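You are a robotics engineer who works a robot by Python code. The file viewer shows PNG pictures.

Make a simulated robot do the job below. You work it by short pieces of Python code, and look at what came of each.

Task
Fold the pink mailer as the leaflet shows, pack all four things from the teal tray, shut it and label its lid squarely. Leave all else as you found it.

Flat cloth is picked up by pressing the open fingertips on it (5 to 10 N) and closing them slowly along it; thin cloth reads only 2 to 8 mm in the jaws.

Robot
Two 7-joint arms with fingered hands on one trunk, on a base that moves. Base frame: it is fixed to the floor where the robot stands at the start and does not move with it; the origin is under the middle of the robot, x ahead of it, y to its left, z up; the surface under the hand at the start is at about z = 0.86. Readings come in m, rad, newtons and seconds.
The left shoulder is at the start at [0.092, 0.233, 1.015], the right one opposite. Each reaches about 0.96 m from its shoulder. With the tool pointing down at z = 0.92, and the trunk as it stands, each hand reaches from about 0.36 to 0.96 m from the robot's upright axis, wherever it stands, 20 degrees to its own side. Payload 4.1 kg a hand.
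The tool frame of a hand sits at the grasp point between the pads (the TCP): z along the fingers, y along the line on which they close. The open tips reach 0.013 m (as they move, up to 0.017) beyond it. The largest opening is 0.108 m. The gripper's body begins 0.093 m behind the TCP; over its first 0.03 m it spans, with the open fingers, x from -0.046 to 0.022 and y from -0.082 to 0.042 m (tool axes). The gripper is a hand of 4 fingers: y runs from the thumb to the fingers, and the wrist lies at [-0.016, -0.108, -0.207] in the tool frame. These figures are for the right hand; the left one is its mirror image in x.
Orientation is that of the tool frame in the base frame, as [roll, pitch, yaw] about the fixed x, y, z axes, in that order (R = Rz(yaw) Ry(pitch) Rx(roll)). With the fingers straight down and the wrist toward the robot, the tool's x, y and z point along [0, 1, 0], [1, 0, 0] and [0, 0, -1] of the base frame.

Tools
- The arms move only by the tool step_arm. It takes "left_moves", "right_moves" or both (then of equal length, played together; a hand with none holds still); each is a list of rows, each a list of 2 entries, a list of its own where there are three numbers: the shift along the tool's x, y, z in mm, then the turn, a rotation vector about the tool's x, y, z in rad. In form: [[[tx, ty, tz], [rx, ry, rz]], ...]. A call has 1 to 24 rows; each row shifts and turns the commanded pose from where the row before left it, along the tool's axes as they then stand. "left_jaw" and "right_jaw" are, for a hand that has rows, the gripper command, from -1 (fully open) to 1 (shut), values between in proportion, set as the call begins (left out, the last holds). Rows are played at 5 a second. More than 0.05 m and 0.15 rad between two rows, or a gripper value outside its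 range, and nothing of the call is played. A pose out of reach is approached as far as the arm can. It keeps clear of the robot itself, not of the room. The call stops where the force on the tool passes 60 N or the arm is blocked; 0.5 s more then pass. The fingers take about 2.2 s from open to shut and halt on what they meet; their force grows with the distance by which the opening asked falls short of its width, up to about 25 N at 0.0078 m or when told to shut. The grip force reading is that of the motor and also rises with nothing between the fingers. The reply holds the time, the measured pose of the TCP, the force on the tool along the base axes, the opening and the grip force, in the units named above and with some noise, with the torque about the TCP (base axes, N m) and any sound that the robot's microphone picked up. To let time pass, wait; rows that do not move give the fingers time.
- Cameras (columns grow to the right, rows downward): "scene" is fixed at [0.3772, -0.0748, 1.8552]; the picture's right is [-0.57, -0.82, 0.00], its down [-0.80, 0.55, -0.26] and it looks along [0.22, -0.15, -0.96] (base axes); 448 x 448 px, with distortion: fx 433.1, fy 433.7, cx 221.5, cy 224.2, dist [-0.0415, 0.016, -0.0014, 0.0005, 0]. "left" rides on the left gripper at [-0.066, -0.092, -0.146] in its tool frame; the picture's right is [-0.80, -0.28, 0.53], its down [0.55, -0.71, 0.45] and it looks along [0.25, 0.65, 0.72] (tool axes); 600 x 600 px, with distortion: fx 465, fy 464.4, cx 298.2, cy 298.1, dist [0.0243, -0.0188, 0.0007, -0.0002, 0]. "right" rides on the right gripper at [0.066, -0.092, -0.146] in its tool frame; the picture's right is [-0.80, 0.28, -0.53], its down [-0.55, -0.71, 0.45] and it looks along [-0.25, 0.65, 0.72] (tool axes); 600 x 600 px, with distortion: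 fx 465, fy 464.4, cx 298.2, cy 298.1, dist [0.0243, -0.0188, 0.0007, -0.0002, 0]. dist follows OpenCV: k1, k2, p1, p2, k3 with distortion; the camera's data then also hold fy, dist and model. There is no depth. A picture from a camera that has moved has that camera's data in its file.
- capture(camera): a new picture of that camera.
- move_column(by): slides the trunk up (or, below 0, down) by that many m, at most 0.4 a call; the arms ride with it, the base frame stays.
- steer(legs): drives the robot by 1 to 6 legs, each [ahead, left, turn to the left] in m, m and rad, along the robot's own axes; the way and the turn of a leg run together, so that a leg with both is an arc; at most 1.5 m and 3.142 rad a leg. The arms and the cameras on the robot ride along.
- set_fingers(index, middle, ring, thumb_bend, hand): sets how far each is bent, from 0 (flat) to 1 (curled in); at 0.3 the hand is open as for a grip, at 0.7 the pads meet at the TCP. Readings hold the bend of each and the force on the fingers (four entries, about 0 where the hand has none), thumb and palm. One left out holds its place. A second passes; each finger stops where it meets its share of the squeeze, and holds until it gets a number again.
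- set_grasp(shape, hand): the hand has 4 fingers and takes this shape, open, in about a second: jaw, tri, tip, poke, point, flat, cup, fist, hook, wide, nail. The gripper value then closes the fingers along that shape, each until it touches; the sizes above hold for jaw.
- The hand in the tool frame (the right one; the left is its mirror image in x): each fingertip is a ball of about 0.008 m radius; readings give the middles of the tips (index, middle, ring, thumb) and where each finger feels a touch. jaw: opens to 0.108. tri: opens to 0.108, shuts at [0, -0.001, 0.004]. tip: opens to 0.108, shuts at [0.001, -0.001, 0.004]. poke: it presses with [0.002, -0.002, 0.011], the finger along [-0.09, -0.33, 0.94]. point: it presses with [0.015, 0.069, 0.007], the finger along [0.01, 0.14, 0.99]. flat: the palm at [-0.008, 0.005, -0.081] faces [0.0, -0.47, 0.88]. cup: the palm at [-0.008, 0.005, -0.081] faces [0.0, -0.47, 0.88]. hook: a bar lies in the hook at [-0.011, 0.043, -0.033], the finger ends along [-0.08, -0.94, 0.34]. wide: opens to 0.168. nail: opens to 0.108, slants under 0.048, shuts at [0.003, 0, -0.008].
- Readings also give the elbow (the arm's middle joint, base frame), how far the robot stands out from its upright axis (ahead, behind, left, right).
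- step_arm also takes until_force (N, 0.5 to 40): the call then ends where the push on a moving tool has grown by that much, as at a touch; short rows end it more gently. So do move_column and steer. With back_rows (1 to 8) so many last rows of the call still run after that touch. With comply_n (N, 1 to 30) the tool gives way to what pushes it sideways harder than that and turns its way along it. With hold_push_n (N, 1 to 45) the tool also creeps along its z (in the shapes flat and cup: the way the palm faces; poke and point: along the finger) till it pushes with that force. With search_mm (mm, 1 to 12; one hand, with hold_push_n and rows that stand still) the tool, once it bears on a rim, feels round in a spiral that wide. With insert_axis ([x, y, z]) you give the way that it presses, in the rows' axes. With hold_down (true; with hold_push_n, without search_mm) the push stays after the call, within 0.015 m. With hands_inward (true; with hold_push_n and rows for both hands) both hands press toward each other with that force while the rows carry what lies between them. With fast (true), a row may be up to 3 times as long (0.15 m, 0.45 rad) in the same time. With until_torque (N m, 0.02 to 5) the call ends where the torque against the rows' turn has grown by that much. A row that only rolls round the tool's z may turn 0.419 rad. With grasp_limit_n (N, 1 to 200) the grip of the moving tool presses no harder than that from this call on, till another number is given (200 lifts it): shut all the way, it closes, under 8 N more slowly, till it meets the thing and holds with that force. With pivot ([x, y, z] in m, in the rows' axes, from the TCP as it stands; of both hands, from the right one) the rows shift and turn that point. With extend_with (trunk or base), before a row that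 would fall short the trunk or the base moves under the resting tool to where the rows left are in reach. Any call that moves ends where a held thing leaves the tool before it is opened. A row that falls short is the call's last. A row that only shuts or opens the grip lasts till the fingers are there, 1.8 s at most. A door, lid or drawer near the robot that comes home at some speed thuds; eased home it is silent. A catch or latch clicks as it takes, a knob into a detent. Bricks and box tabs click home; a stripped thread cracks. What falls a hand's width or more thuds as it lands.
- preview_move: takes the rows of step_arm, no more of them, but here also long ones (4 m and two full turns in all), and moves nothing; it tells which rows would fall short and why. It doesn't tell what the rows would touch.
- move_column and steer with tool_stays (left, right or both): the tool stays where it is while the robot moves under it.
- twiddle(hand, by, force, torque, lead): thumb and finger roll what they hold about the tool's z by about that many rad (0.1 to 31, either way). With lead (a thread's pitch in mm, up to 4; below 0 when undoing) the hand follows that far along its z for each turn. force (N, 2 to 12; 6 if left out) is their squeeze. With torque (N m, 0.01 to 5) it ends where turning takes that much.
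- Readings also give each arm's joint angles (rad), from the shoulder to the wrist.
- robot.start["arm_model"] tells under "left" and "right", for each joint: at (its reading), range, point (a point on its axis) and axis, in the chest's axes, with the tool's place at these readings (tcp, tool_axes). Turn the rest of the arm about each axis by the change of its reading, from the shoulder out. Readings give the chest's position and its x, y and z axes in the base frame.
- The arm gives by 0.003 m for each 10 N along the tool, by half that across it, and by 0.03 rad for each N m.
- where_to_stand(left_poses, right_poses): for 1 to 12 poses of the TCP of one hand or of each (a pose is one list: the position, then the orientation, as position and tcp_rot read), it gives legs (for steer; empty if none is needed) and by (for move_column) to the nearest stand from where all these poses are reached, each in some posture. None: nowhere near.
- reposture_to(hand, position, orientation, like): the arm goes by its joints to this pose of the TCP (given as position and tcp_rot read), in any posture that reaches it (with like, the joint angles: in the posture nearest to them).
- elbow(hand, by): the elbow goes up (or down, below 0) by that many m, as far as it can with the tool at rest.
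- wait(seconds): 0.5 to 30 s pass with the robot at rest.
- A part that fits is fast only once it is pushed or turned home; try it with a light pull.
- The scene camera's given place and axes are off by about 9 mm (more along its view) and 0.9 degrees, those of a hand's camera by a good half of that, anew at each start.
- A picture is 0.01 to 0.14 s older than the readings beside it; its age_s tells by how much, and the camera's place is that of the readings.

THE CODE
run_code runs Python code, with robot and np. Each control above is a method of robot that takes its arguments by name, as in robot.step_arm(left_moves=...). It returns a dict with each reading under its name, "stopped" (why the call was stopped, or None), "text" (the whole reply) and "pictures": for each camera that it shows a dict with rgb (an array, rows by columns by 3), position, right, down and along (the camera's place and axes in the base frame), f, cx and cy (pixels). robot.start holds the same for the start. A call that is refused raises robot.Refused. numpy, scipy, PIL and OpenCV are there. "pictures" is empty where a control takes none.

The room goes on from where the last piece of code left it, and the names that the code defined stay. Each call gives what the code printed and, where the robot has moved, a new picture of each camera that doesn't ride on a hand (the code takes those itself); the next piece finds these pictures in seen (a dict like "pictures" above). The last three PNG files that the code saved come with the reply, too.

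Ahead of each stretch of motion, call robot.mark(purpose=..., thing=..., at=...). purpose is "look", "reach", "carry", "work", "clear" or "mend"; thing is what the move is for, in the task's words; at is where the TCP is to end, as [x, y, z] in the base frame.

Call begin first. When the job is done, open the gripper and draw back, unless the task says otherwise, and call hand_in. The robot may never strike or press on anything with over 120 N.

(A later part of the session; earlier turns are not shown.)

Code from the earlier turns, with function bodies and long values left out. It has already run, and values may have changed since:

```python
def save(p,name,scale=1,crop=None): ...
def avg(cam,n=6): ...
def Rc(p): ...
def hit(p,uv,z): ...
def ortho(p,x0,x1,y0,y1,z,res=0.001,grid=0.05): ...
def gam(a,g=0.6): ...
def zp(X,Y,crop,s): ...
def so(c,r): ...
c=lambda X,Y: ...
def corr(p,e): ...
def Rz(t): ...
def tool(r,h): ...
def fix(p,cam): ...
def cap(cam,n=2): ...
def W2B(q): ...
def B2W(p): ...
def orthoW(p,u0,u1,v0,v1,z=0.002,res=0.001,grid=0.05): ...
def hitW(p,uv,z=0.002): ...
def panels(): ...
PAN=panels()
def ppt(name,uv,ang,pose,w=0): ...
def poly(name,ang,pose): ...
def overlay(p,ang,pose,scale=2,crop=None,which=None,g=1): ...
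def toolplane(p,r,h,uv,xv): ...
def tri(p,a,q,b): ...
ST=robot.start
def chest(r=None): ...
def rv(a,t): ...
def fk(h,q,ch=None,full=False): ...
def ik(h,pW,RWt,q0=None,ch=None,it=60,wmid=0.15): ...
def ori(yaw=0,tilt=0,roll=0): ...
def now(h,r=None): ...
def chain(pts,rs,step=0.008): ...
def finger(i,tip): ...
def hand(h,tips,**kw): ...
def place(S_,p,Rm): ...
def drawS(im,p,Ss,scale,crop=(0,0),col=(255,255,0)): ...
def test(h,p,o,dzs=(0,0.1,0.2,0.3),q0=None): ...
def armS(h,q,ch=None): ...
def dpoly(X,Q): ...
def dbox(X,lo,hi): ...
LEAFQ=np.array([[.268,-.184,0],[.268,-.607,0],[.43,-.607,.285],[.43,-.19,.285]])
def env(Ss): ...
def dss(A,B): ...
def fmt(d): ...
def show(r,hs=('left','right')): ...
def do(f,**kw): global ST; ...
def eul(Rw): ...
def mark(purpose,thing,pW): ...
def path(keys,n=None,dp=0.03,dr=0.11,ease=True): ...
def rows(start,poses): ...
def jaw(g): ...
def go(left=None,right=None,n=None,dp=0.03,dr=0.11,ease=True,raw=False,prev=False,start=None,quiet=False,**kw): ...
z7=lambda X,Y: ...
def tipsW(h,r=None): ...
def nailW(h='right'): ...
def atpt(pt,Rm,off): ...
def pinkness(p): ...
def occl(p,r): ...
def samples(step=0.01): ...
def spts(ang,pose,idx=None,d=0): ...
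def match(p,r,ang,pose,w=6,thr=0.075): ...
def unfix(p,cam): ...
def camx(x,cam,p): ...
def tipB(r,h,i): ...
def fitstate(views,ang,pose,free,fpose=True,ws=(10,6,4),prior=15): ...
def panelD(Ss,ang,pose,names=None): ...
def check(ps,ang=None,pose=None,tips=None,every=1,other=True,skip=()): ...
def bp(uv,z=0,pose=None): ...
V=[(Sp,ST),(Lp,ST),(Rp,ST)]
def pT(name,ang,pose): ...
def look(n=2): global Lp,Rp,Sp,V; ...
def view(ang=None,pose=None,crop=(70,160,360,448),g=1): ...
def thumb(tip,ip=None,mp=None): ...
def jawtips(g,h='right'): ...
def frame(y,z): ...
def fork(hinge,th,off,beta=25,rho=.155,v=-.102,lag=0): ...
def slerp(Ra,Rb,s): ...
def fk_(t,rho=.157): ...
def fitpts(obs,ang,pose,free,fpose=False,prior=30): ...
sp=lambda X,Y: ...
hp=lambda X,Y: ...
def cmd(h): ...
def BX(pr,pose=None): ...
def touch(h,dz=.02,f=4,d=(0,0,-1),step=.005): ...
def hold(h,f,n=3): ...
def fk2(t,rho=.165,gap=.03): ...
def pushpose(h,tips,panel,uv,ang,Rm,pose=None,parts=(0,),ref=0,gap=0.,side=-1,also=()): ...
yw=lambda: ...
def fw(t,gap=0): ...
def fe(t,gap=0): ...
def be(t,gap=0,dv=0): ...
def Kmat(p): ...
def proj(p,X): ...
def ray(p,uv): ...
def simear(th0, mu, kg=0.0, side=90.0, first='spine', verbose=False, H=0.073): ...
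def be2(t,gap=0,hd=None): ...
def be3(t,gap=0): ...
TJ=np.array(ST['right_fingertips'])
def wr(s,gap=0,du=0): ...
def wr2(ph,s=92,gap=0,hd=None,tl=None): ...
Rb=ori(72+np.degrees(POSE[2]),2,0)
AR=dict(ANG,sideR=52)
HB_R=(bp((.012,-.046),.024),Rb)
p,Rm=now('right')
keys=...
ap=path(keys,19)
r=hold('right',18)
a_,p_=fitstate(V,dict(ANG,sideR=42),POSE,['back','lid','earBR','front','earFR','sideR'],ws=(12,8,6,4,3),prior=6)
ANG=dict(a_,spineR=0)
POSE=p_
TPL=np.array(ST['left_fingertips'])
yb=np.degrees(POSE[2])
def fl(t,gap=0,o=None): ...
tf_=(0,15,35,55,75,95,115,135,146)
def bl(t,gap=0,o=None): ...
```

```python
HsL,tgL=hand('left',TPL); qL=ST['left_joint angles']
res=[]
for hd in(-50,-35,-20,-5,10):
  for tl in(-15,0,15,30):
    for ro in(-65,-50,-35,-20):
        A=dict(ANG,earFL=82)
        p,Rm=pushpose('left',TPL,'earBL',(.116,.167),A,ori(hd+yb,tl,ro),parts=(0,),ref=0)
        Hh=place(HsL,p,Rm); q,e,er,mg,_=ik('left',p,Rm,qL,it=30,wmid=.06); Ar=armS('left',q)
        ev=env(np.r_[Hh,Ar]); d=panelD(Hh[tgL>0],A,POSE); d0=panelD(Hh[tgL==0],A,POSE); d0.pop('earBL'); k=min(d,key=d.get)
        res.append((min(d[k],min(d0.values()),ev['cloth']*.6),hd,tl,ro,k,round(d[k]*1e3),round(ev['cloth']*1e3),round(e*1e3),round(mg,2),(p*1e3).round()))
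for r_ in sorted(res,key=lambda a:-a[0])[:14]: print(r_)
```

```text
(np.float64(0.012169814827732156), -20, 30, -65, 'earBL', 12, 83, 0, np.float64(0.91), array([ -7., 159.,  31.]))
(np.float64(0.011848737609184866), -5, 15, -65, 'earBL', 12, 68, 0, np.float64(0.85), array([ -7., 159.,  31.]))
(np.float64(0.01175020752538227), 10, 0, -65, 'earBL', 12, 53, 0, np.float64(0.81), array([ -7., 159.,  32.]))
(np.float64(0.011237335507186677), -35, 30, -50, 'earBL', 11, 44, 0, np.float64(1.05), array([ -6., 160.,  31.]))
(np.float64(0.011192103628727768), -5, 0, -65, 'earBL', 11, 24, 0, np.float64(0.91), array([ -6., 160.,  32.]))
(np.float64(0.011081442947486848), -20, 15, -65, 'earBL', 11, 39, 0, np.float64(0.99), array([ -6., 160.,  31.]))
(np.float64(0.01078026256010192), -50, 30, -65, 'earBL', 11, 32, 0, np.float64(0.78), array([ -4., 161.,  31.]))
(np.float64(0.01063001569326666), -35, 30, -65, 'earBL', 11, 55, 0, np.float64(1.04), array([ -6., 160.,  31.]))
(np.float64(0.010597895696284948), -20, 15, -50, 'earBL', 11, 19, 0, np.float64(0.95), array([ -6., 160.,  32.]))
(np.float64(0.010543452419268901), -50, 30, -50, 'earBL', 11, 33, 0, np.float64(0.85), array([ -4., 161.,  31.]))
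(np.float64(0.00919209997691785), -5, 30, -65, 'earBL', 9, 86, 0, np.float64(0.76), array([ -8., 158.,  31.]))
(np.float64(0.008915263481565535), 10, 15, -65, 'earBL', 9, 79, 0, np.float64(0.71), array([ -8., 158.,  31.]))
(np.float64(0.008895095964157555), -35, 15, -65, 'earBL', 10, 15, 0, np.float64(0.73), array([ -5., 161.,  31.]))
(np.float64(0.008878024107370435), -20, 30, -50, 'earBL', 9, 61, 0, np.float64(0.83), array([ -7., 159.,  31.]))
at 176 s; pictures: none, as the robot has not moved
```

```python
def env(Ss):
    X,r=Ss[:,:3],Ss[:,3]
    return dict(leaf=(dpoly(X,LEAFQ)-r).min(),cloth=(dbox(X,(-.045,.255,.18),(.48,.7,1.))-r).min(),table=(dbox(X,(-.18,-1,-.2),(.48,.55,0))-r).min(),tray=(dbox(X,(-.165,-.62,0),(.075,-.305,.02))-r).min(),disp=(dbox(X,(-.165,.32,0),(.02,.48,.09))-r).min())
def bl(t,gap=0,o=None,dv=0):
    o=o or (np.interp(t,[0,30,70,140],[-22,-16,-4,0]),np.interp(t,[0,30,70,140],[22,18,10,10]),np.interp(t,[0,50,140],[-48,-45,-36]))
    return pushpose('left',TPL,'earBL',(np.interp(t,[0,60,140],[.116,.108,.104]),.167+dv),dict(ANG,earBL=t),ori(o[0]+yb,o[1],o[2]),gap=gap,parts=(0,1,2,3),ref=0)
def ck(h,ps,ang=None,pose=None,tips=None,every=1,skip=()):
    "one-hand check, short print"
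    pose=POSE if pose is None else pose; o='left' if h=='right' else 'right'; q=ST[h+'_joint angles']; Hs,tg0=hand(h,ST[h+'_fingertips'] if tips is None or np.ndim(tips)==3 else tips)
    Ao=np.r_[place(hand(o,ST[o+'_fingertips'])[0],*now(o)),armS(o,ST[o+'_joint angles'])]
    for i,(p,Rm) in enumerate(ps):
        if tips is not None and np.ndim(tips)==3: Hs,tg0=hand(h,tips[i])
        q,e_,er,mg,_=ik(h,p,Rm,q,it=14,wmid=0.06); Ar=armS(h,q); A=np.r_[place(Hs,p,Rm),Ar]
        if i%every and i<len(ps)-1: continue
        txt='%d %s e%.0f m%.2f %s'%(i,(p*1e3).round().astype(int),e_*1e3,mg,fmt({k:v for k,v in env(A).items() if v<.04}))
        if ang is not None:
            a=ang[i] if isinstance(ang,list) else ang; tg=np.r_[tg0,[5]*len(Ar)]; ps_=pose[i] if np.ndim(pose)==2 else pose
            for t_,nm in enumerate(['idx','mid','rng','thb','body','arm']):
                d=panelD(A[tg==t_],a,ps_,[n for n in PAN if n not in skip])
                for k in sorted(d,key=d.get)[:2]:
                    if d[k]<.012: txt+=' [%s:%s %.0f]'%(nm,k,d[k]*1e3)
        print(txt,'LR %.0f'%(dss(A,Ao)*1e3))
ck('left',[bl(t) for t in tf_],[dict(ANG,earBL=t,earFL=82) for t in tf_]); print()
ck('left',[fl(t) for t in tf_],[dict(ANG,earFL=t) for t in tf_]); print()
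F0=fl(0,.007); p,Rm=cmd('left')
keys=[(p,Rm),(p+[0,.004,.022],Rm),(np.array([-.125,.15,.05]),ori(-58,22,-8)),(np.array([-.19,.235,.045]),ori(-40,28,-16)),(np.array([-.245,.222,.026]),ori(-29,33,-23)),(F0[0]+[-.012,.012,0],F0[1]),F0]
ap=path(keys,17); ck('left',ap,ANG)
```

```text
0 [ 20 158  18] e0 m1.02 cloth 34 table 10 disp -55 [thb:earBL 2] LR 176
1 [-20 162  37] e0 m0.81 cloth 35 table 29 disp -32 [idx:earBL 2] [thb:earBL 11] LR 158
2 [-37 159  43] e0 m0.69 cloth 35 table 36 disp -8 [idx:earBL 2] [thb:earBL 11] LR 149
3 [-54 149  49] e0 m0.58 cloth 36 disp 14 [idx:earBL 2] LR 135
4 [-65 134  53] e0 m0.49 disp 38 [idx:earBL 2] LR 119
5 [-72 117  55] e0 m0.45  [idx:earBL 2] LR 101
6 [-73  98  53] e0 m0.43  [idx:earBL 2] LR 82
7 [-68  81  49] e0 m0.43 table 40 [idx:earBL 2] LR 67
8 [-63  72  45] e0 m0.45 table 37 [idx:earBL 2] LR 60

0 [-228  179   16] e0 m0.33 table 39 [idx:earFL 2] [mid:earFL 4] LR 198
1 [-212  183   24] e0 m0.34 table 29 [idx:earFL 2] [mid:earFL 10] LR 192
2 [-189  179   36] e0 m0.35 table 28 [idx:earFL 2] LR 178
3 [-170  165   46] e0 m0.36 table 38 [idx:earFL 2] LR 157
4 [-159  144   53] e0 m0.37  [idx:earFL 2] LR 133
5 [-156  125   55] e0 m0.38  [idx:earFL 2] LR 113
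6 [-158  107   55] e0 m0.39  [idx:earFL 2] LR 96
7 [-166   91   51] e0 m0.40  [idx:earFL 2] LR 82
8 [-173   83   48] e0 m0.39 table 40 [idx:earFL 1] [thb:earFL 9] LR 79

0 [-94  59  20] e0 m0.71 table 10 disp 23 [idx:base 8] LR 25
1 [-94  64  30] e0 m0.70 table 20 disp 27 LR 31
2 [-97  75  36] e0 m0.68 table 27 disp 24 LR 43
3 [-103   94   43] e0 m0.64 table 33 disp 19 LR 63
4 [-112  119   47] e0 m0.60 table 38 disp 22 LR 89
5 [-122  144   50] e0 m0.56 disp 36 LR 116
6 [-134  167   50] e0 m0.52 disp 34 LR 142
7 [-148  194   49] e0 m0.49 table 40 disp 34 LR 172
8 [-165  219   48] e0 m0.46 table 39 disp 36 LR 201
9 [-182  233   46] e0 m0.42 table 37 disp 28 LR 221
10 [-200  234   43] e0 m0.38 table 38 disp 28 LR 229
11 [-221  231   38] e0 m0.34 disp 39 LR 236
12 [-238  226   31] e0 m0.31  LR 241
13 [-247  218   23] e0 m0.31  LR 240
14 [-253  202   12] e0 m0.30  LR 231
15 [-253  189    8] e0 m0.30  LR 221
16 [-242  180    8] e0 m0.30  [mid:earFL 8] LR 207
at 176 s; pictures: none, as the robot has not moved
```

```python
res=[]
for hgt in(.116,.124):
 for hd in(-65,-50,-35,-20,-5,10,25):
  for tl in(-25,-12,0,12,25):
    for ro in(-55,-42,-30,-15,0):
        A=dict(ANG,earFL=82)
        p,Rm=pushpose('left',TPL,'earBL',(hgt,.167),A,ori(hd+yb,tl,ro),parts=(0,),ref=0)
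        Hh=place(HsL,p,Rm); d=panelD(Hh[tgL>0],A,POSE); d0=panelD(Hh[tgL==0],A,POSE); d0.pop('earBL'); k=min(d,key=d.get)
        if min(d[k],min(d0.values()))<.002: continue
        q,e,er,mg,_=ik('left',p,Rm,qL,it=30,wmid=.06); Ar=armS('left',q); ev=env(np.r_[Hh,Ar])
        res.append((round(min(d[k],min(d0.values()),ev['cloth']*.5,ev['disp']*.7)*1e3),hgt,hd,tl,ro,k,round(d[k]*1e3),round(ev['cloth']*1e3),round(ev['disp']*1e3),round(e*1e3),round(mg,2),(p*1e3).round()))
for r_ in sorted(res,key=lambda a:-a[0])[:12]: print(r_)
TCL=jawtips(.004,'left'); print(TCL)
def blc(t,gap=0,o=None,dv=0,back=None):
    o=o or (np.interp(t,[0,140],[-6,-4]),np.interp(t,[0,140],[0,8]),np.interp(t,[0,50,140],[-42,-44,-36]))
    return pushpose('left',TCL,'earBL',(np.interp(t,[0,60,140],[.116,.108,.104]),.167+dv),dict(ANG,earBL=t,back=back or ANG['back']),ori(o[0]+yb,o[1],o[2]),gap=gap,parts=(0,1,2,3),ref=3 if t<30 else 3)
ck('left',[blc(t) for t in tf_],[dict(ANG,earBL=t,earFL=82) for t in tf_],tips=TCL)
```

```text
(9, 0.124, -20, 25, -15, 'earBL', 10, 18, 15, 0, np.float64(0.69), array([ -0., 159.,  39.]))
(9, 0.124, 25, 0, -15, 'dustL', 9, 30, 94, 0, np.float64(0.52), array([ -4., 156.,  43.]))
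(8, 0.124, -5, 25, -15, 'earBL', 8, 34, 54, 0, np.float64(0.61), array([ -1., 158.,  39.]))
(8, 0.124, 10, 12, -30, 'earBL', 8, 28, 57, 0, np.float64(0.57), array([ -4., 158.,  41.]))
(8, 0.124, 25, 0, -55, 'earBL', 8, 45, 13, 0, np.float64(0.63), array([ -5., 157.,  40.]))
(8, 0.124, 25, 0, -30, 'earBL', 8, 21, 70, 0, np.float64(0.54), array([ -4., 157.,  42.]))
(7, 0.124, -5, 25, -30, 'earBL', 7, 37, 29, 0, np.float64(0.65), array([ -2., 158.,  39.]))
(7, 0.124, 10, 12, -42, 'earBL', 7, 31, 31, 0, np.float64(0.62), array([ -4., 158.,  40.]))
(7, 0.124, 10, 25, -15, 'earBL', 7, 50, 86, 0, np.float64(0.58), array([ -1., 156.,  39.]))
(7, 0.124, 25, 0, -42, 'earBL', 7, 24, 49, 0, np.float64(0.58), array([ -5., 157.,  41.]))
(7, 0.124, 25, 12, -15, 'earBL', 9, 46, 85, 0, np.float64(0.53), array([ -4., 156.,  41.]))
(7, 0.124, 25, 25, -15, 'earBL', 7, 62, 107, 0, np.float64(0.61), array([ -1., 155.,  38.]))
[[-0.009   0.01    0.004 ]
 [ 0.01    0.01    0.004 ]
 [ 0.028   0.01    0.    ]
 [-0.0007 -0.01    0.003 ]]
0 [ 25 154  25] e0 m0.77 cloth -34 table -2 disp -11 [thb:earBL 2] LR 171
1 [  6 160  33] e0 m0.86 cloth -20 table 7 disp -5 [thb:earBL 2] LR 164
2 [-20 157  44] e0 m0.75 cloth -3 table 17 disp 3 [thb:earBL 2] LR 149
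3 [-39 145  51] e0 m0.66 cloth 12 table 24 disp 15 [idx:earBL 3] [thb:earBL 2] LR 131
4 [-50 135  54] e0 m0.59 cloth 22 table 28 disp 31 [idx:earBL 2] [thb:earBL 6] LR 117
5 [-57 123  57] e0 m0.53 cloth 33 table 32 [idx:earBL 2] [thb:earBL 10] LR 104
6 [-62 107  58] e0 m0.50 table 33 [idx:earBL 2] LR 88
7 [-62  89  56] e0 m0.48 table 32 [idx:earBL 2] [mid:earBL 7] LR 71
8 [-59  80  54] e0 m0.48 table 31 [idx:earBL 2] [mid:earBL 2] [mid:dustL 10] [rng:earBL 9] [rng:back 10] LR 62
at 176 s; pictures: none, as the robot has not moved
```

```python
def bl(t,gap=0,o=None,dv=0,back=None):
    o=o or (np.interp(t,[0,140],[0,2]),np.interp(t,[0,60,140],[22,16,8]),np.interp(t,[0,50,140],[-22,-30,-30]))
    return pushpose('left',TPL,'earBL',(np.interp(t,[0,60,140],[.123,.114,.106]),.165+dv),dict(ANG,earBL=t,back=back or np.interp(t,[0,20,100,140],[62,72,72,70])),ori(o[0]+yb,o[1],o[2]),gap=gap,parts=(0,),ref=0)
ck('left',[bl(t) for t in tf_],[dict(ANG,earBL=t,earFL=82,back=np.interp(t,[0,20,100,140],[62,72,72,70])) for t in tf_]); print()
F0=fl(0,.007); p,Rm=cmd('left')
keys=[(p,Rm),(p+[0,.004,.024],Rm),(np.array([-.125,.15,.054]),ori(-56,22,-8)),(np.array([-.19,.228,.05]),ori(-38,28,-16)),(np.array([-.243,.218,.03]),ori(-29,33,-23)),(F0[0]+[-.010,.012,0.003],F0[1]),F0]
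ap=path(keys,17); ck('left',ap,ANG,every=2)
mark('reach','left front ear of the pink mailer',F0[0])
r=go(left=ap,raw=True,start={'left':(p,Rm)}); show(r,('right',)); print(r['left_fingertips'])
look(2); view(ANG,POSE)
```

```text
0 [ -3 156  38] e0 m0.60 cloth 35 table 30 [idx:earBL 2] [mid:earBL 6] LR 148
1 [-23 159  46] e0 m0.53 cloth 34 table 37 [idx:earBL 2] [mid:earBL 7] LR 151
2 [-43 156  49] e0 m0.47  [idx:earBL 1] [mid:earBL 10] [thb:earBL 9] LR 146
3 [-59 147  51] e0 m0.43  [idx:earBL 1] [thb:earBL 8] LR 133
4 [-71 134  52] e0 m0.39  [idx:earBL 2] [thb:earBL 12] LR 119
5 [-78 117  52] e0 m0.37  [idx:earBL 2] LR 101
6 [-78  99  50] e0 m0.37  [idx:earBL 1] [thb:earFL 10] LR 83
7 [-72  82  47] e0 m0.39 table 37 [idx:earBL 2] LR 68
8 [-68  75  45] e0 m0.40 table 35 [idx:earBL 2] [mid:earBL 8] LR 62

0 [-94  59  19] e0 m0.72 table 9 disp 23 [idx:base 7] LR 25
2 [-96  72  38] e0 m0.67 table 28 disp 27 LR 40
4 [-109  113   50] e0 m0.59 disp 25 LR 83
6 [-130  159   54] e0 m0.50  LR 134
8 [-160  208   53] e0 m0.44  LR 189
10 [-195  228   49] e0 m0.37 disp 35 LR 221
12 [-235  222   36] e0 m0.31  LR 235
14 [-251  202   17] e0 m0.31  LR 229
16 [-242  180    8] e0 m0.32  [mid:earFL 8] LR 207
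t 180.3 stopped: None
left W [-243.   182.3    8.5] y [ 0.843 -0.176  0.508] z [ 0.346 -0.544 -0.764] F [ 0.1 -0.2  0. ] gap 0.0 ff [0.0, 0.0, 0.1, 0.1, 0.0, 0.1] q [-0.42  0.9  -0.48  2.22 -0.07 -0.11  1.02]
  > left joints allow a turn about the tool's z of: [4.887, -1.92]
t 180.3 stopped: None
right W [-111.1  -50.7   16. ] y [0.391 0.92  0.013] z [ 0.006  0.011 -1.   ] F [ 0.2 -1.4 18.8] gap 0.0505 ff [0.0, 0.0, 0.0, 0.1, 18.2, 0.0] q [ 1.42  0.77 -1.97  1.98  0.48 -0.39  1.07]
  > left joints allow a turn about the tool's z of: [4.887, -1.92]
[[-0.0025, 0.0011, 0.0045], [0.0094, -0.0039, -0.0496], [0.0272, -0.0072, -0.0598], [-0.0057, -0.003, -0.0451]]
at 180 s; pictures: scene, l.png, r.png, s.png
```

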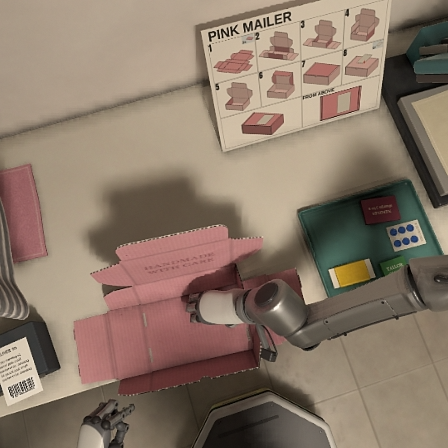

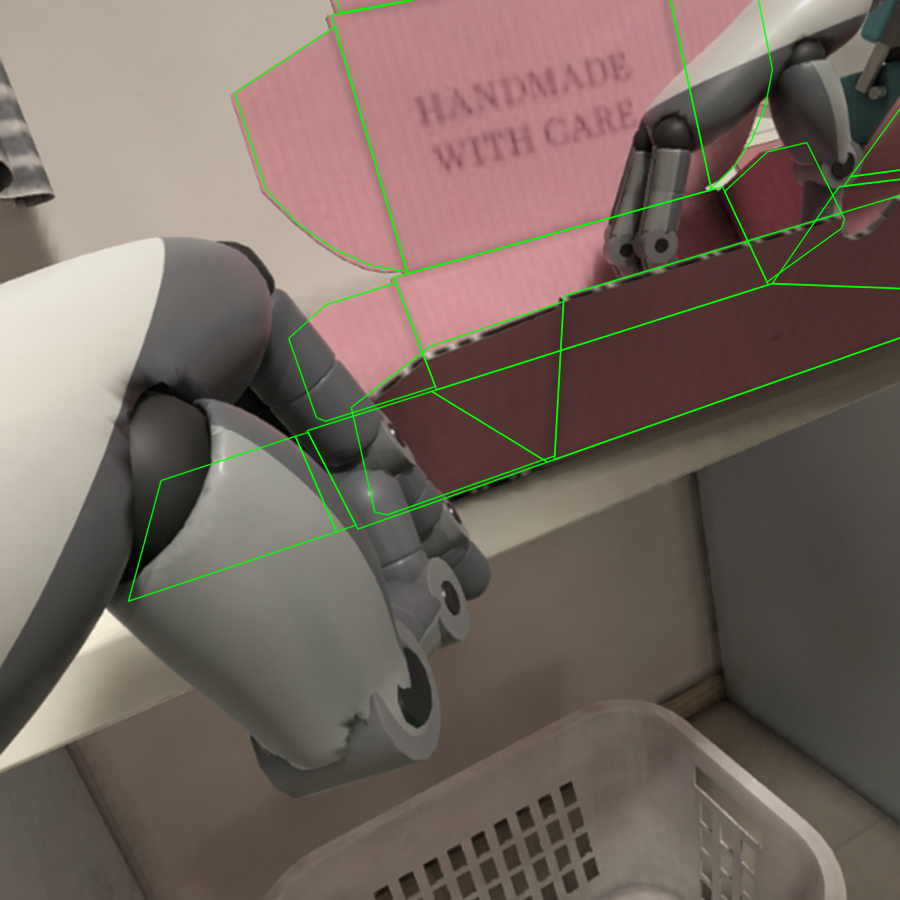

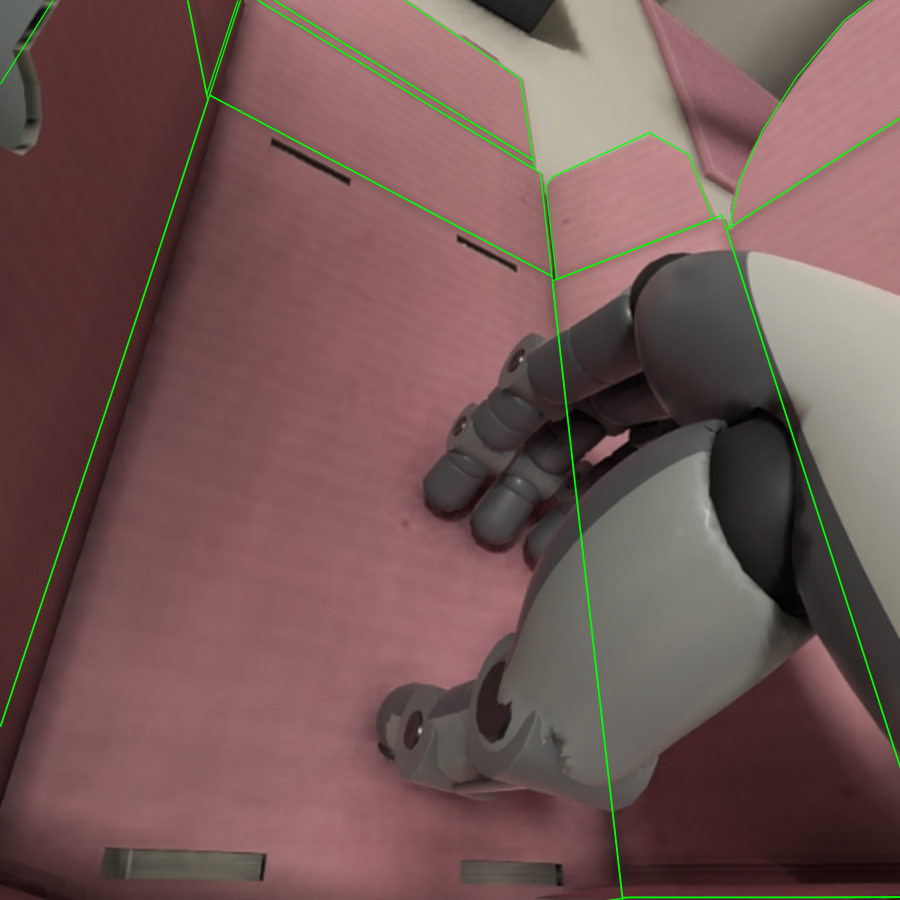

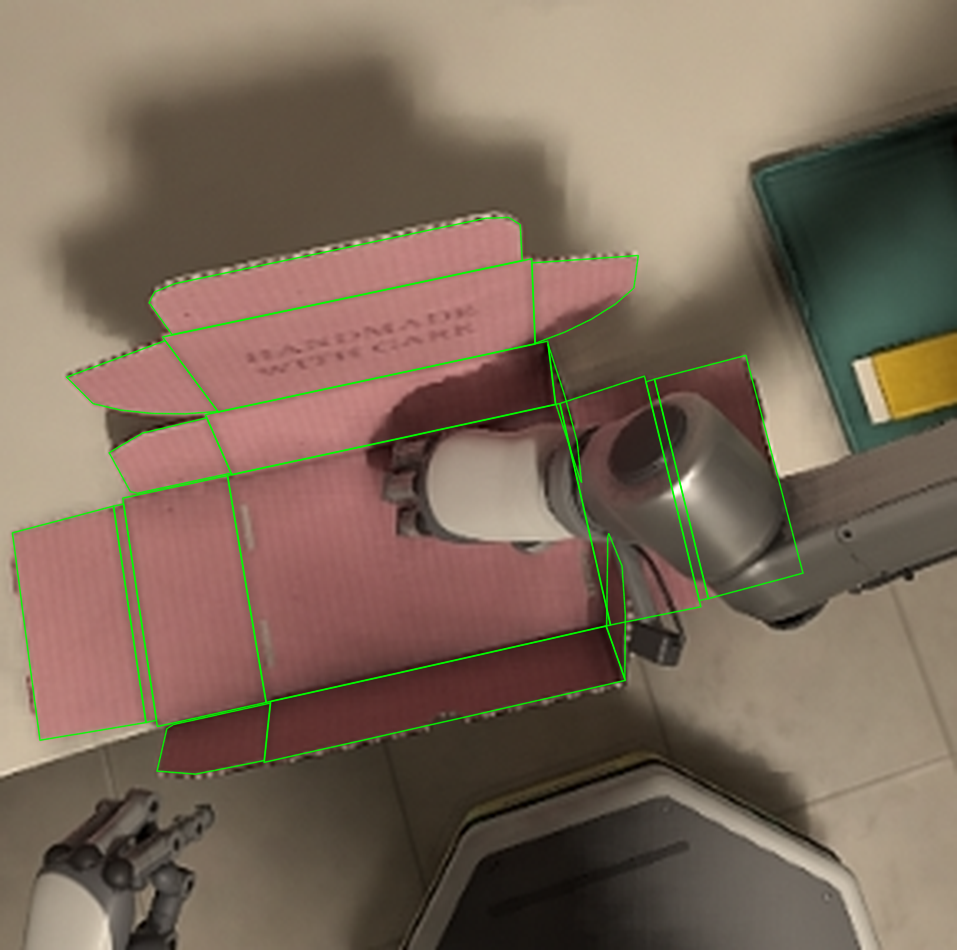

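```python
TPL=np.array(ST['left_fingertips'])
def fl(t,gap=0,o=None):
    o=o or (np.interp(t,[0,140],[-22,-30]),np.interp(t,[0,20,135],[36,38,10]),np.interp(t,[0,135],[-24,-42]))
    return pushpose('left',TPL,'earFL',(-.107,.165),dict(ANG,earFL=t),ori(o[0]+yb,o[1],o[2]),gap=gap,parts=(0,1,2,3),ref=0)
tf2=(0,7,17,30,44,58,72,86,100,114,127,137,143,145)
sw=[fl(t) for t in tf2]; ck('left',sw,[dict(ANG,earFL=t) for t in tf2],every=3)
mark('work','turn the left front ear in',sw[-1][0])
r=go(left=sw,raw=True); show(r,('right',))
look(2)
a_,p_=fitstate(V,dict(ANG,earFL=143),POSE,['back','lid','front','earFL'],ws=(8,6,4,3),prior=4)
view(a_,p_)
```

```text
0 [-224  177   18] e0 m0.32 table 37 [idx:earFL 2] [mid:earFL 3] LR 197
3 [-190  177   35] e0 m0.35 table 26 [idx:earFL 2] LR 180
6 [-159  145   52] e0 m0.35  [idx:earFL 2] LR 136
9 [-156  108   54] e0 m0.37  [idx:earFL 1] LR 99
12 [-168   86   49] e0 m0.38 table 39 [idx:earFL 2] LR 82
13 [-169   85   48] e0 m0.38 table 39 [idx:earFL 2] LR 82
t 183.6 stopped: None
left W [-168.3   83.6   48. ] y [ 0.875 -0.469  0.124] z [-0.238 -0.638 -0.732] F [0.4 1.3 0.5] gap 0.0 ff [0.6, 0.0, 0.0, 0.0, 0.1, 0.0] q [ 0.74  1.25 -1.42  2.16  0.67 -0.08  1.22]
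  > left joints allow a turn about the tool's z of: [6.283, -2.443]
t 183.6 stopped: None
right W [-111.1  -51.    16.4] y [0.391 0.92  0.015] z [ 0.007  0.013 -1.   ] F [-1.9 -1.1 15. ] gap 0.0505 ff [0.0, 0.0, 0.0, 0.0, 15.3, 0.0] q [ 1.42  0.77 -1.97  1.98  0.47 -0.39  1.08]
  > left joints allow a turn about the tool's z of: [6.283, -2.443]
n [128, 48, 31] pose [-119.8   -2.6] -4.99 {'back': '62.5±0.6', 'lid': '17.8±0.8', 'front': '67.2±0.3', 'earFL': '147.0±0.8'}
at 184 s; pictures: scene, l.png, r.png, s.png
```

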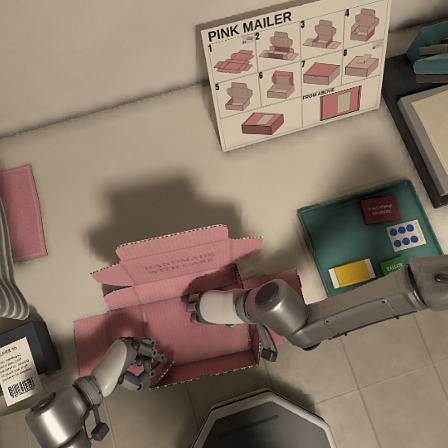

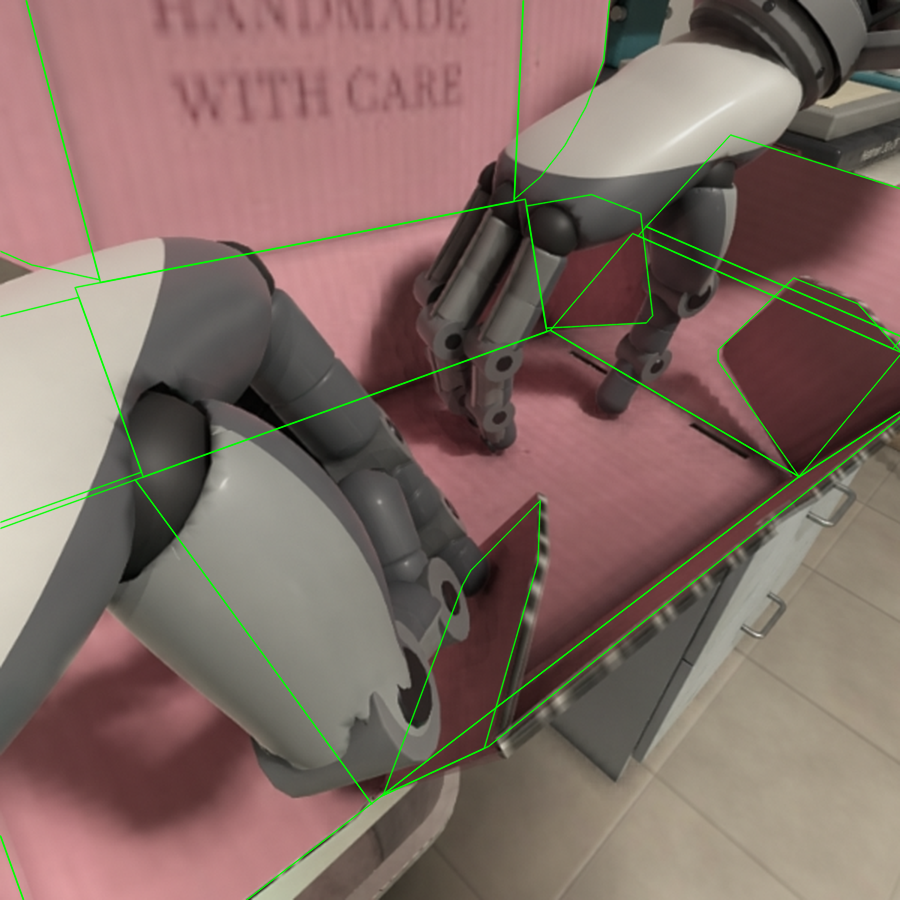

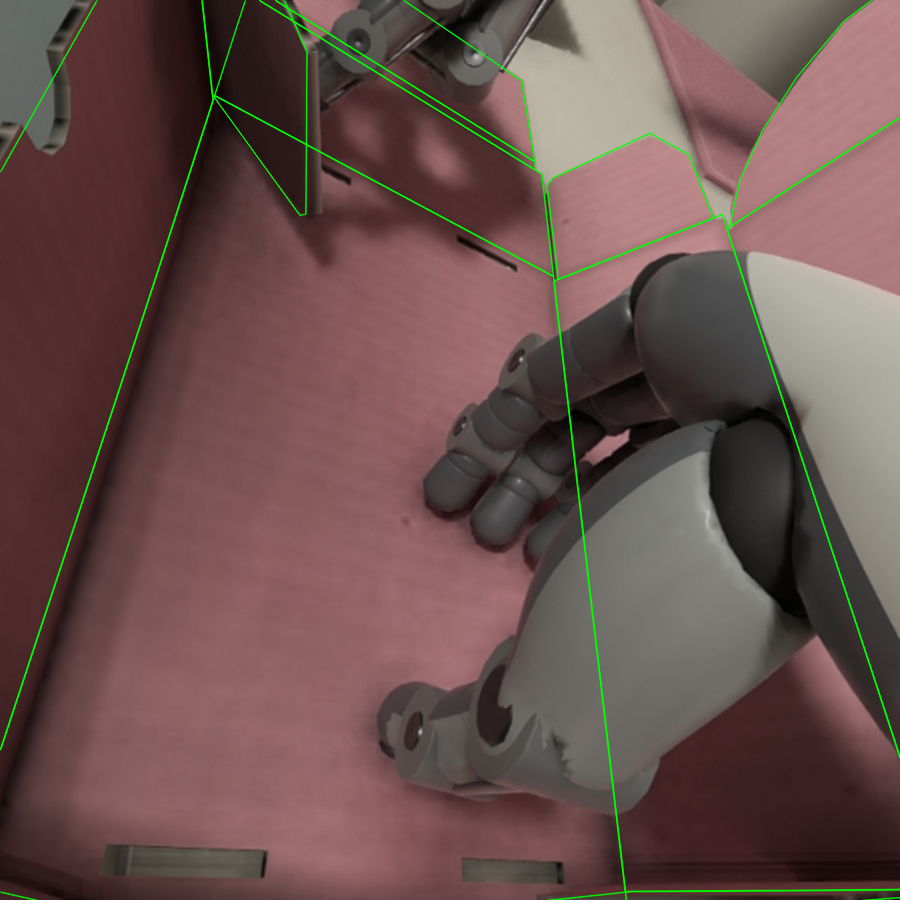

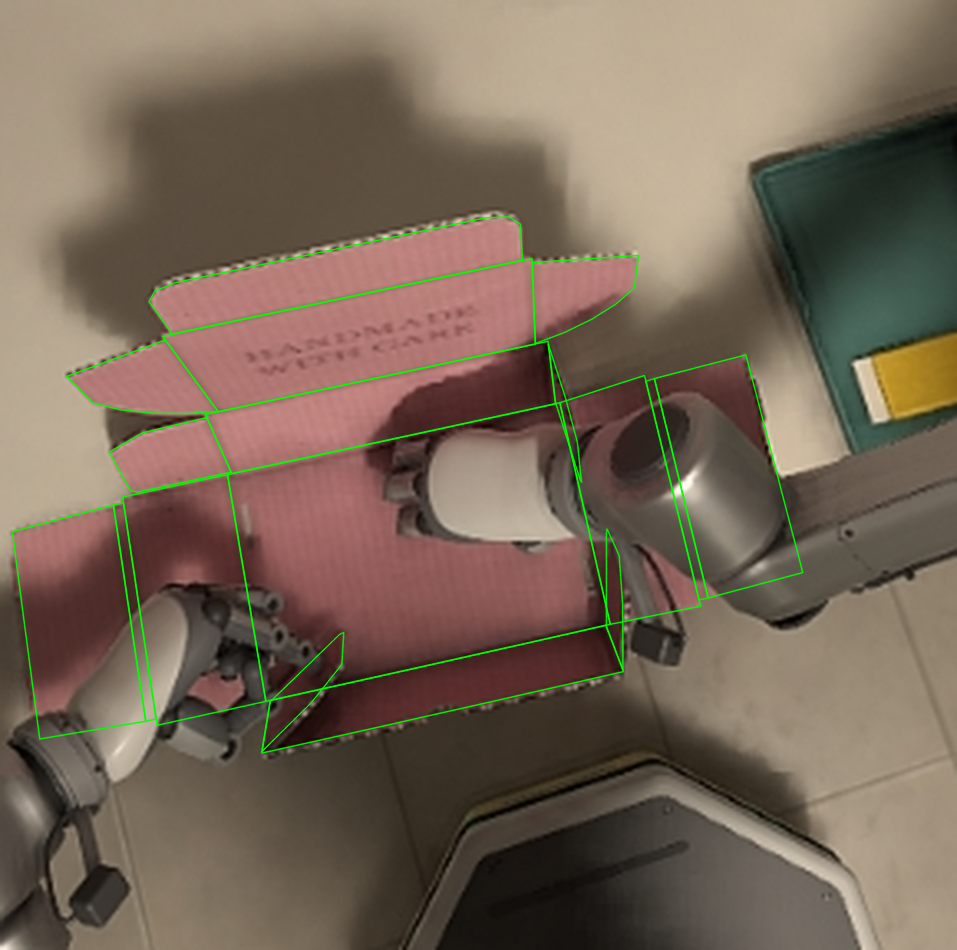

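```python
ANG=dict(a_); POSE=p_; yb=np.degrees(POSE[2])
tb=(136,122,106,91,78)
back=[fl(t,gap=.001*(i>2)) for i,t in enumerate(tb)]
ANGn=dict(ANG,earFL=87)
B0=bl(0,.008); print(B0[0])
keys=[back[-1],(np.array([-.135,.172,.052]),ori(-24,22,-30)),(np.array([-.06,.208,.045]),ori(-12,22,-24)),(np.array([.002,.205,.04]),ori(-5,22,-22)),(B0[0]+[.006,.02,0],B0[1]),B0]
ap=path(keys,14)
ck('left',back+ap,[dict(ANG,earFL=max(t,87)) for t in tb]+[ANGn]*14)
```

```text
[0.0088 0.1555 0.036 ]
0 [-160   90   49] e0 m0.38 table 39 [idx:earFL 3] LR 81
1 [-154  101   51] e0 m0.37  [idx:earFL 2] LR 90
2 [-150  115   52] e0 m0.36  [idx:earFL 2] LR 103
3 [-150  130   52] e0 m0.36 disp 38 [idx:earFL 3] LR 117
4 [-152  141   51] e0 m0.35 disp 40 [idx:earFL 10] LR 129
5 [-148  151   51] e0 m0.35  LR 138
6 [-143  162   52] e0 m0.34  LR 147
7 [-134  173   52] e0 m0.35 disp 40 LR 156
8 [-121  184   51] e0 m0.36 disp 36 LR 165
9 [-104  195   50] e0 m0.39 disp 29 LR 175
10 [-84 204  47] e0 m0.43 table 38 disp 22 LR 186
11 [-63 208  45] e0 m0.46 cloth 33 table 36 disp 17 LR 193
12 [-41 208  44] e0 m0.50 cloth 26 table 34 disp 19 LR 196
13 [-17 207  42] e0 m0.55 cloth 21 table 32 disp 22 LR 200
14 [  0 205  40] e0 m0.59 cloth 17 table 31 disp 24 LR 195
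15 [  9 196  38] e0 m0.62 cloth 18 table 28 disp 28 LR 184
16 [ 15 179  36] e0 m0.63 cloth 24 table 26 disp 40 [thb:earBL 6] LR 165
17 [ 13 166  36] e0 m0.63 cloth 27 table 26 [thb:earBL 2] LR 153
18 [  9 156  36] e0 m0.61 cloth 33 table 26 [idx:earBL 12] [mid:earBL 9] [thb:earBL 6] LR 144
at 184 s; pictures: none, as the robot has not moved
```

```python
def bl(t,gap=0,o=None,dv=0,back=None):
    o=o or (np.interp(t,[0,140],[3,2]),np.interp(t,[0,60,140],[22,16,8]),np.interp(t,[0,50,140],[-20,-30,-30]))
    return pushpose('left',TPL,'earBL',(np.interp(t,[0,60,140],[.123,.114,.106]),.165+dv),dict(ANG,earBL=t,back=back or np.interp(t,[0,20,100,140],[62,72,72,70])),ori(o[0]+yb,o[1],o[2]),gap=gap,parts=(0,),ref=0)
B0=bl(0,.005); print(B0[0])
keys=[back[-1],(np.array([-.13,.166,.06]),ori(-22,22,-28)),(np.array([-.06,.178,.074]),ori(-8,23,-22)),(np.array([-.006,.17,.072]),ori(-2,22,-20)),(B0[0]+[.006,.006,.016],B0[1]),B0]
ap=path(keys,12)
ck('left',back[-1:]*2+ap,ANGn)
```

```text
[0.006  0.1555 0.0375]
0 [-152  141   51] e0 m0.36 disp 40 [idx:earFL 10] LR 129
1 [-152  141   51] e0 m0.36 disp 40 [idx:earFL 10] LR 129
2 [-149  148   53] e0 m0.34  LR 135
3 [-142  157   56] e0 m0.33  LR 142
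4 [-133  165   59] e0 m0.32  LR 147
5 [-119  170   63] e0 m0.31  LR 151
6 [-98 174  69] e0 m0.32  LR 155
7 [-73 178  73] e0 m0.35 cloth 28 LR 162
8 [-49 178  74] e0 m0.39 cloth 15 LR 165
9 [-26 174  73] e0 m0.44 cloth 9 LR 167
10 [ -6 170  72] e0 m0.48 cloth 7 [idx:earBL 9] LR 162
11 [  9 165  62] e0 m0.55 cloth 12 [idx:earBL 7] [idx:dustL 12] LR 149
12 [ 11 160  49] e0 m0.58 cloth 24 table 39 [idx:dustL 10] [idx:earBL 11] [thb:earBL 10] LR 140
13 [  6 156  37] e0 m0.59 cloth 36 table 28 [idx:earBL 8] [idx:dustL 11] [mid:earBL 7] [thb:earBL 9] LR 134
at 184 s; pictures: none, as the robot has not moved
```

```python
def bl(t,gap=0,o=None,dv=0,back=None):
    o=o or (np.interp(t,[0,140],[8,2]),np.interp(t,[0,60,140],[25,16,8]),np.interp(t,[0,50,140],[-20,-30,-30]))
    return pushpose('left',TPL,'earBL',(np.interp(t,[0,60,140],[.123,.114,.106]),.165+dv),dict(ANG,earBL=t,back=back or np.interp(t,[0,20,100,140],[62,72,72,70])),ori(o[0]+yb,o[1],o[2]),gap=gap,parts=(0,),ref=0)
B0=bl(0,.004); print(B0[0])
keys=[back[-1],(np.array([-.13,.166,.056]),ori(-18,24,-28)),(np.array([-.06,.178,.066]),ori(1,28,-22)),(np.array([-.008,.172,.066]),ori(5,28,-20)),(B0[0]+[.006,.008,.014],B0[1]),B0]
ap=path(keys,12)
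ck('left',back[-1:]*2+ap,ANGn)
tf2=(0,7,17,30,44,58,72,86,100,114,127,137,143,145)
ck('left',[bl(t) for t in tf2],[dict(ANGn,earBL=t,back=np.interp(t,[0,20,100,140],[62,72,72,70])) for t in tf2])
```

```text
[0.0059 0.1552 0.0371]
0 [-152  141   51] e0 m0.36 disp 40 [idx:earFL 10] LR 129
1 [-152  141   51] e0 m0.36 disp 40 [idx:earFL 10] LR 129
2 [-149  147   52] e0 m0.34  LR 135
3 [-144  155   53] e0 m0.33  LR 140
4 [-136  162   55] e0 m0.31  LR 146
5 [-126  168   57] e0 m0.30  LR 150
6 [-111  172   60] e0 m0.30  LR 153
7 [-91 176  64] e0 m0.32  LR 158
8 [-69 178  66] e0 m0.36  LR 163
9 [-45 177  66] e0 m0.41 cloth 31 LR 161
10 [-19 174  66] e0 m0.48 cloth 24 [idx:earBL 10] LR 143
11 [  2 169  62] e0 m0.54 cloth 24 [idx:earBL 5] LR 132
12 [ 12 162  49] e0 m0.58 cloth 32 table 39 [idx:earBL 12] [thb:earBL 10] LR 125
13 [  6 155  37] e0 m0.60 table 27 [idx:earBL 8] [mid:earBL 5] [thb:earBL 9] LR 117
0 [  2 156  39] e0 m0.58 table 29 [idx:earBL 3] [mid:earBL 6] LR 118
1 [ -8 158  44] e0 m0.55 table 34 [idx:earBL 3] [mid:earBL 7] LR 130
2 [-22 159  48] e0 m0.49 table 38 [idx:earBL 3] [mid:earBL 8] LR 144
3 [-36 157  50] e0 m0.45  [idx:earBL 3] [mid:earBL 10] [thb:earBL 10] LR 146
4 [-48 153  51] e0 m0.42  [idx:earBL 3] [thb:earBL 7] LR 141
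5 [-58 146  52] e0 m0.40  [idx:earBL 3] [thb:earBL 6] LR 132
6 [-66 136  53] e0 m0.37  [idx:earBL 3] [thb:earBL 9] LR 122
7 [-72 125  54] e0 m0.35  [idx:earBL 2] LR 109
8 [-75 113  53] e0 m0.35  [idx:earBL 2] [thb:earFL 11] LR 97
9 [-74 100  52] e0 m0.35  [idx:earBL 2] [thb:earFL 8] LR 85
10 [-71  89  49] e0 m0.37 table 39 [idx:earBL 1] LR 74
11 [-67  81  47] e0 m0.39 table 37 [idx:earBL 1] [mid:earBL 11] LR 67
12 [-65  76  46] e0 m0.40 table 36 [idx:earBL 1] [mid:earBL 8] [mid:dustL 10] LR 64
13 [-64  75  45] e0 m0.40 table 35 [idx:earBL 0] [mid:earBL 6] [mid:dustL 9] LR 63
at 184 s; pictures: none, as the robot has not moved
```

```python
keys=[back[-1],(np.array([-.13,.166,.057]),ori(-18,24,-28)),(np.array([-.06,.179,.068]),ori(1,28,-22)),(np.array([-.006,.174,.069]),ori(5,28,-20)),(B0[0]+[.007,.008,.016],B0[1]),B0]
ap=path(keys,12)
mark('reach','left back ear of the pink mailer',B0[0])
r=go(left=back+ap,raw=True); show(r,('right',))
look(2)
a_,p_=fitstate(V,ANGn,POSE,['back','lid','front','earFL'],ws=(8,6,4,3),prior=4)
view(a_,p_)
```

```text
t 187.6 stopped: None
left W [  5.4 155.2  35.4] y [0.897 0.192 0.399] z [ 0.441 -0.292 -0.849] F [ 0.7 -0.2  0. ] gap 0.0 ff [0.4, 0.0, 0.1, 0.0, 0.0, 0.0] q [ 0.25  0.63 -0.63  1.92 -0.14 -0.86  1.31]
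  > left joints allow a turn about the tool's z of: [5.76, -1.92]
t 187.6 stopped: None
right W [-111.   -50.6   16.5] y [0.388 0.922 0.015] z [ 0.004  0.014 -1.   ] F [-2.  -1.7 18.2] gap 0.0505 ff [0.1, 0.0, 0.0, 0.0, 17.9, 0.0] q [ 1.42  0.77 -1.97  1.98  0.47 -0.39  1.07]
  > left joints allow a turn about the tool's z of: [5.76, -1.92]
n [103, 14, 30] pose [-120.    -2.3] -5.01 {'back': '78.3±1.0', 'lid': '-7.1±1.5', 'front': '65.1±0.4', 'earFL': '83.5±3.7'}
at 188 s; pictures: scene, l.png, r.png, s.png
```

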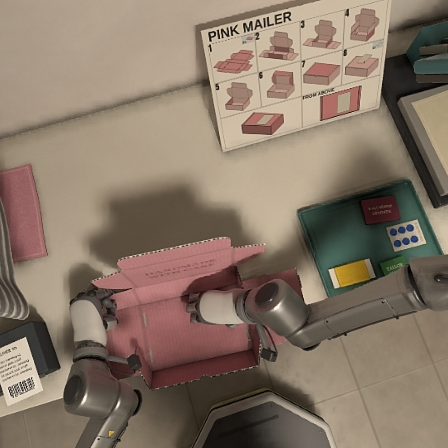

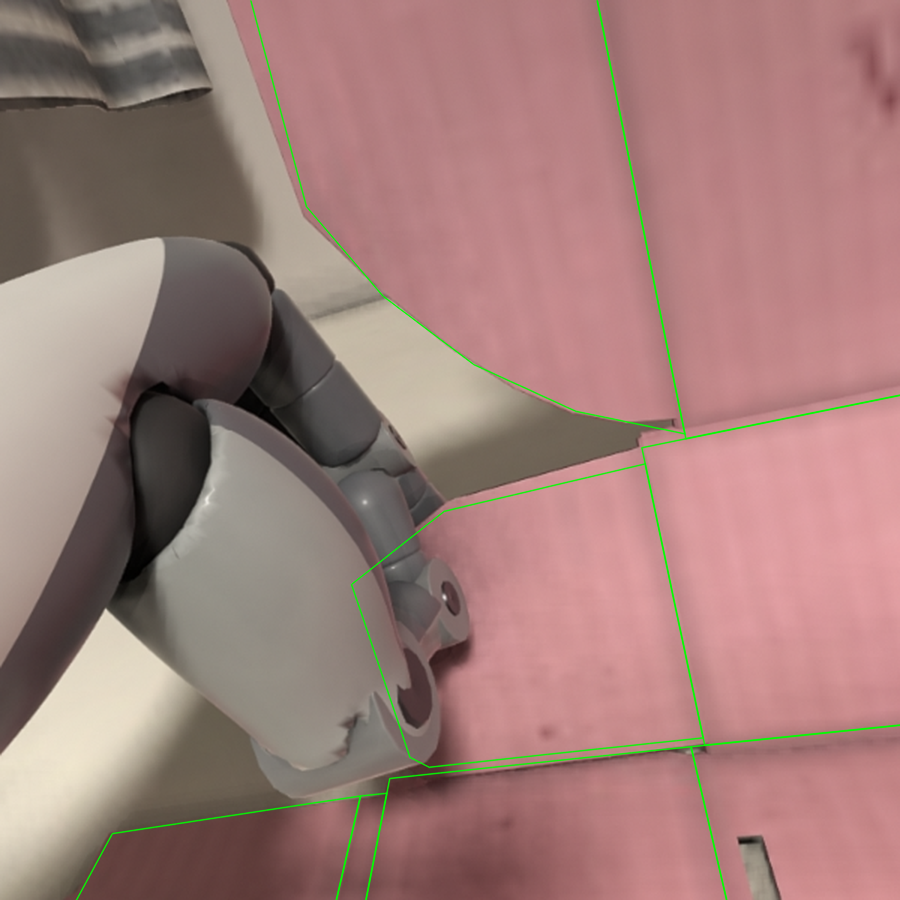

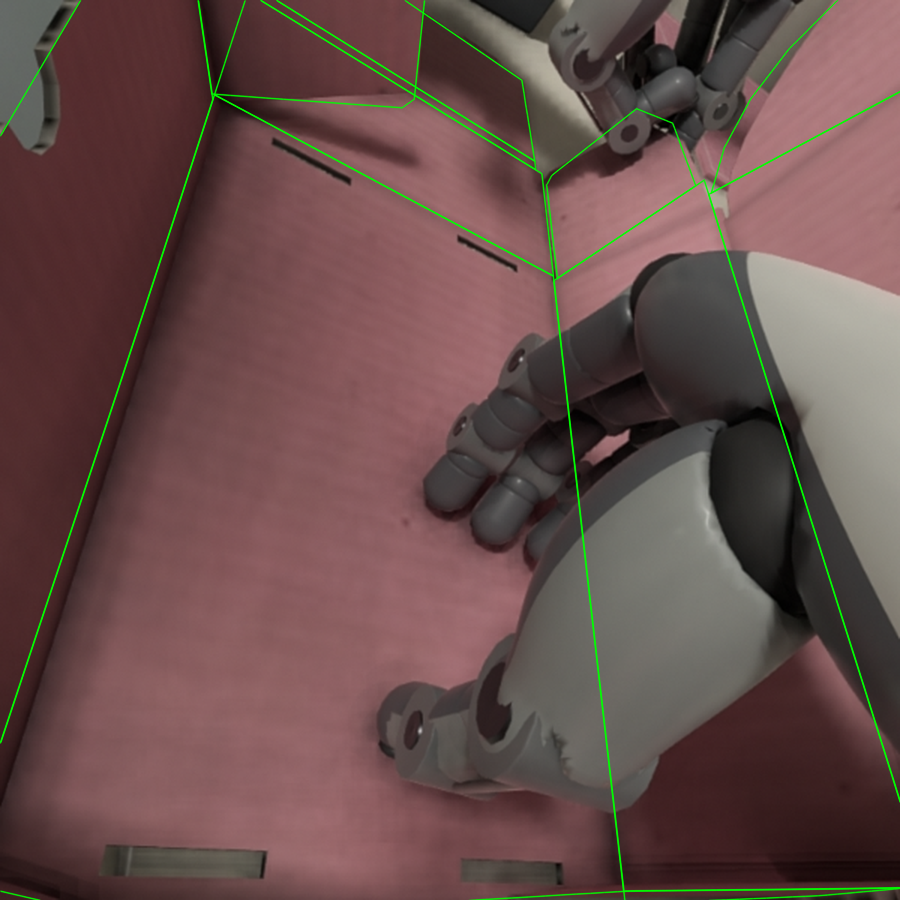

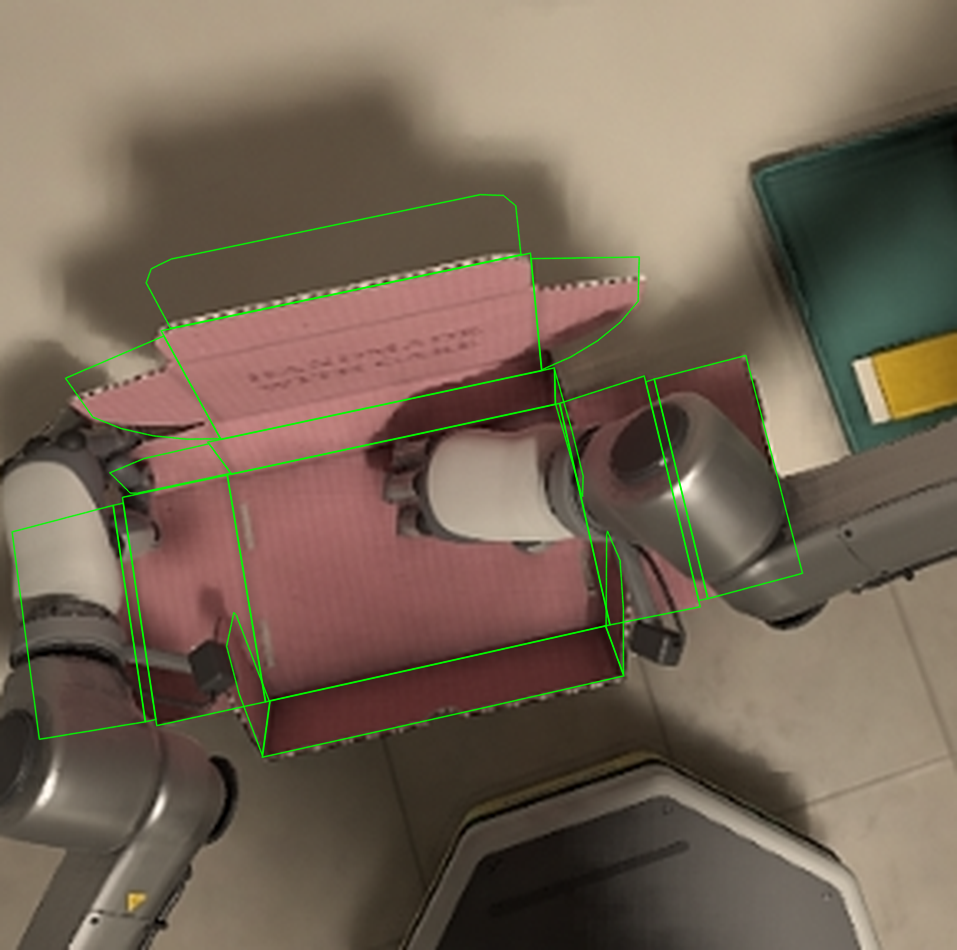

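```python
ANG=dict(ANGn,front=65,earFL=84)
sw=[bl(t) for t in tf2]
mark('work','turn the left back ear in',sw[-1][0])
r=go(left=sw[1:8],raw=True); show(r,('right',))
look(2)
a_,p_=fitstate(V,dict(ANG,earBL=86,back=76,lid=18),POSE,['back','lid','earBL'],ws=(12,8,6,4,3),prior=6)
view(a_,p_)
```

```text
t 189.6 stopped: None
left W [-70.7 125.2  53.9] y [0.974 0.108 0.201] z [ 0.228 -0.485 -0.844] F [0.3 0.9 0.1] gap 0.0 ff [1.3, 0.1, 0.1, 0.1, 0.1, 0.1] q [ 0.22  0.8  -0.66  2.17  0.19 -0.91  1.34]
  > left joints allow a turn about the tool's z of: [5.76, -1.222]
t 189.6 stopped: None
right W [-111.   -50.4   16.5] y [0.388 0.922 0.015] z [ 0.004  0.014 -1.   ] F [-2.5 -1.4 18. ] gap 0.0508 ff [0.0, 0.0, 0.0, 0.1, 18.4, 0.0] q [ 1.42  0.77 -1.97  1.98  0.48 -0.39  1.07]
  > left joints allow a turn about the tool's z of: [5.76, -1.222]
n [183, 19, 30] pose [-120.    -1.3] -4.79 {'back': '89.3±0.3', 'lid': '8.3±0.4', 'earBL': '91.0±0.7'}
at 190 s; pictures: scene, l.png, r.png, s.png
```

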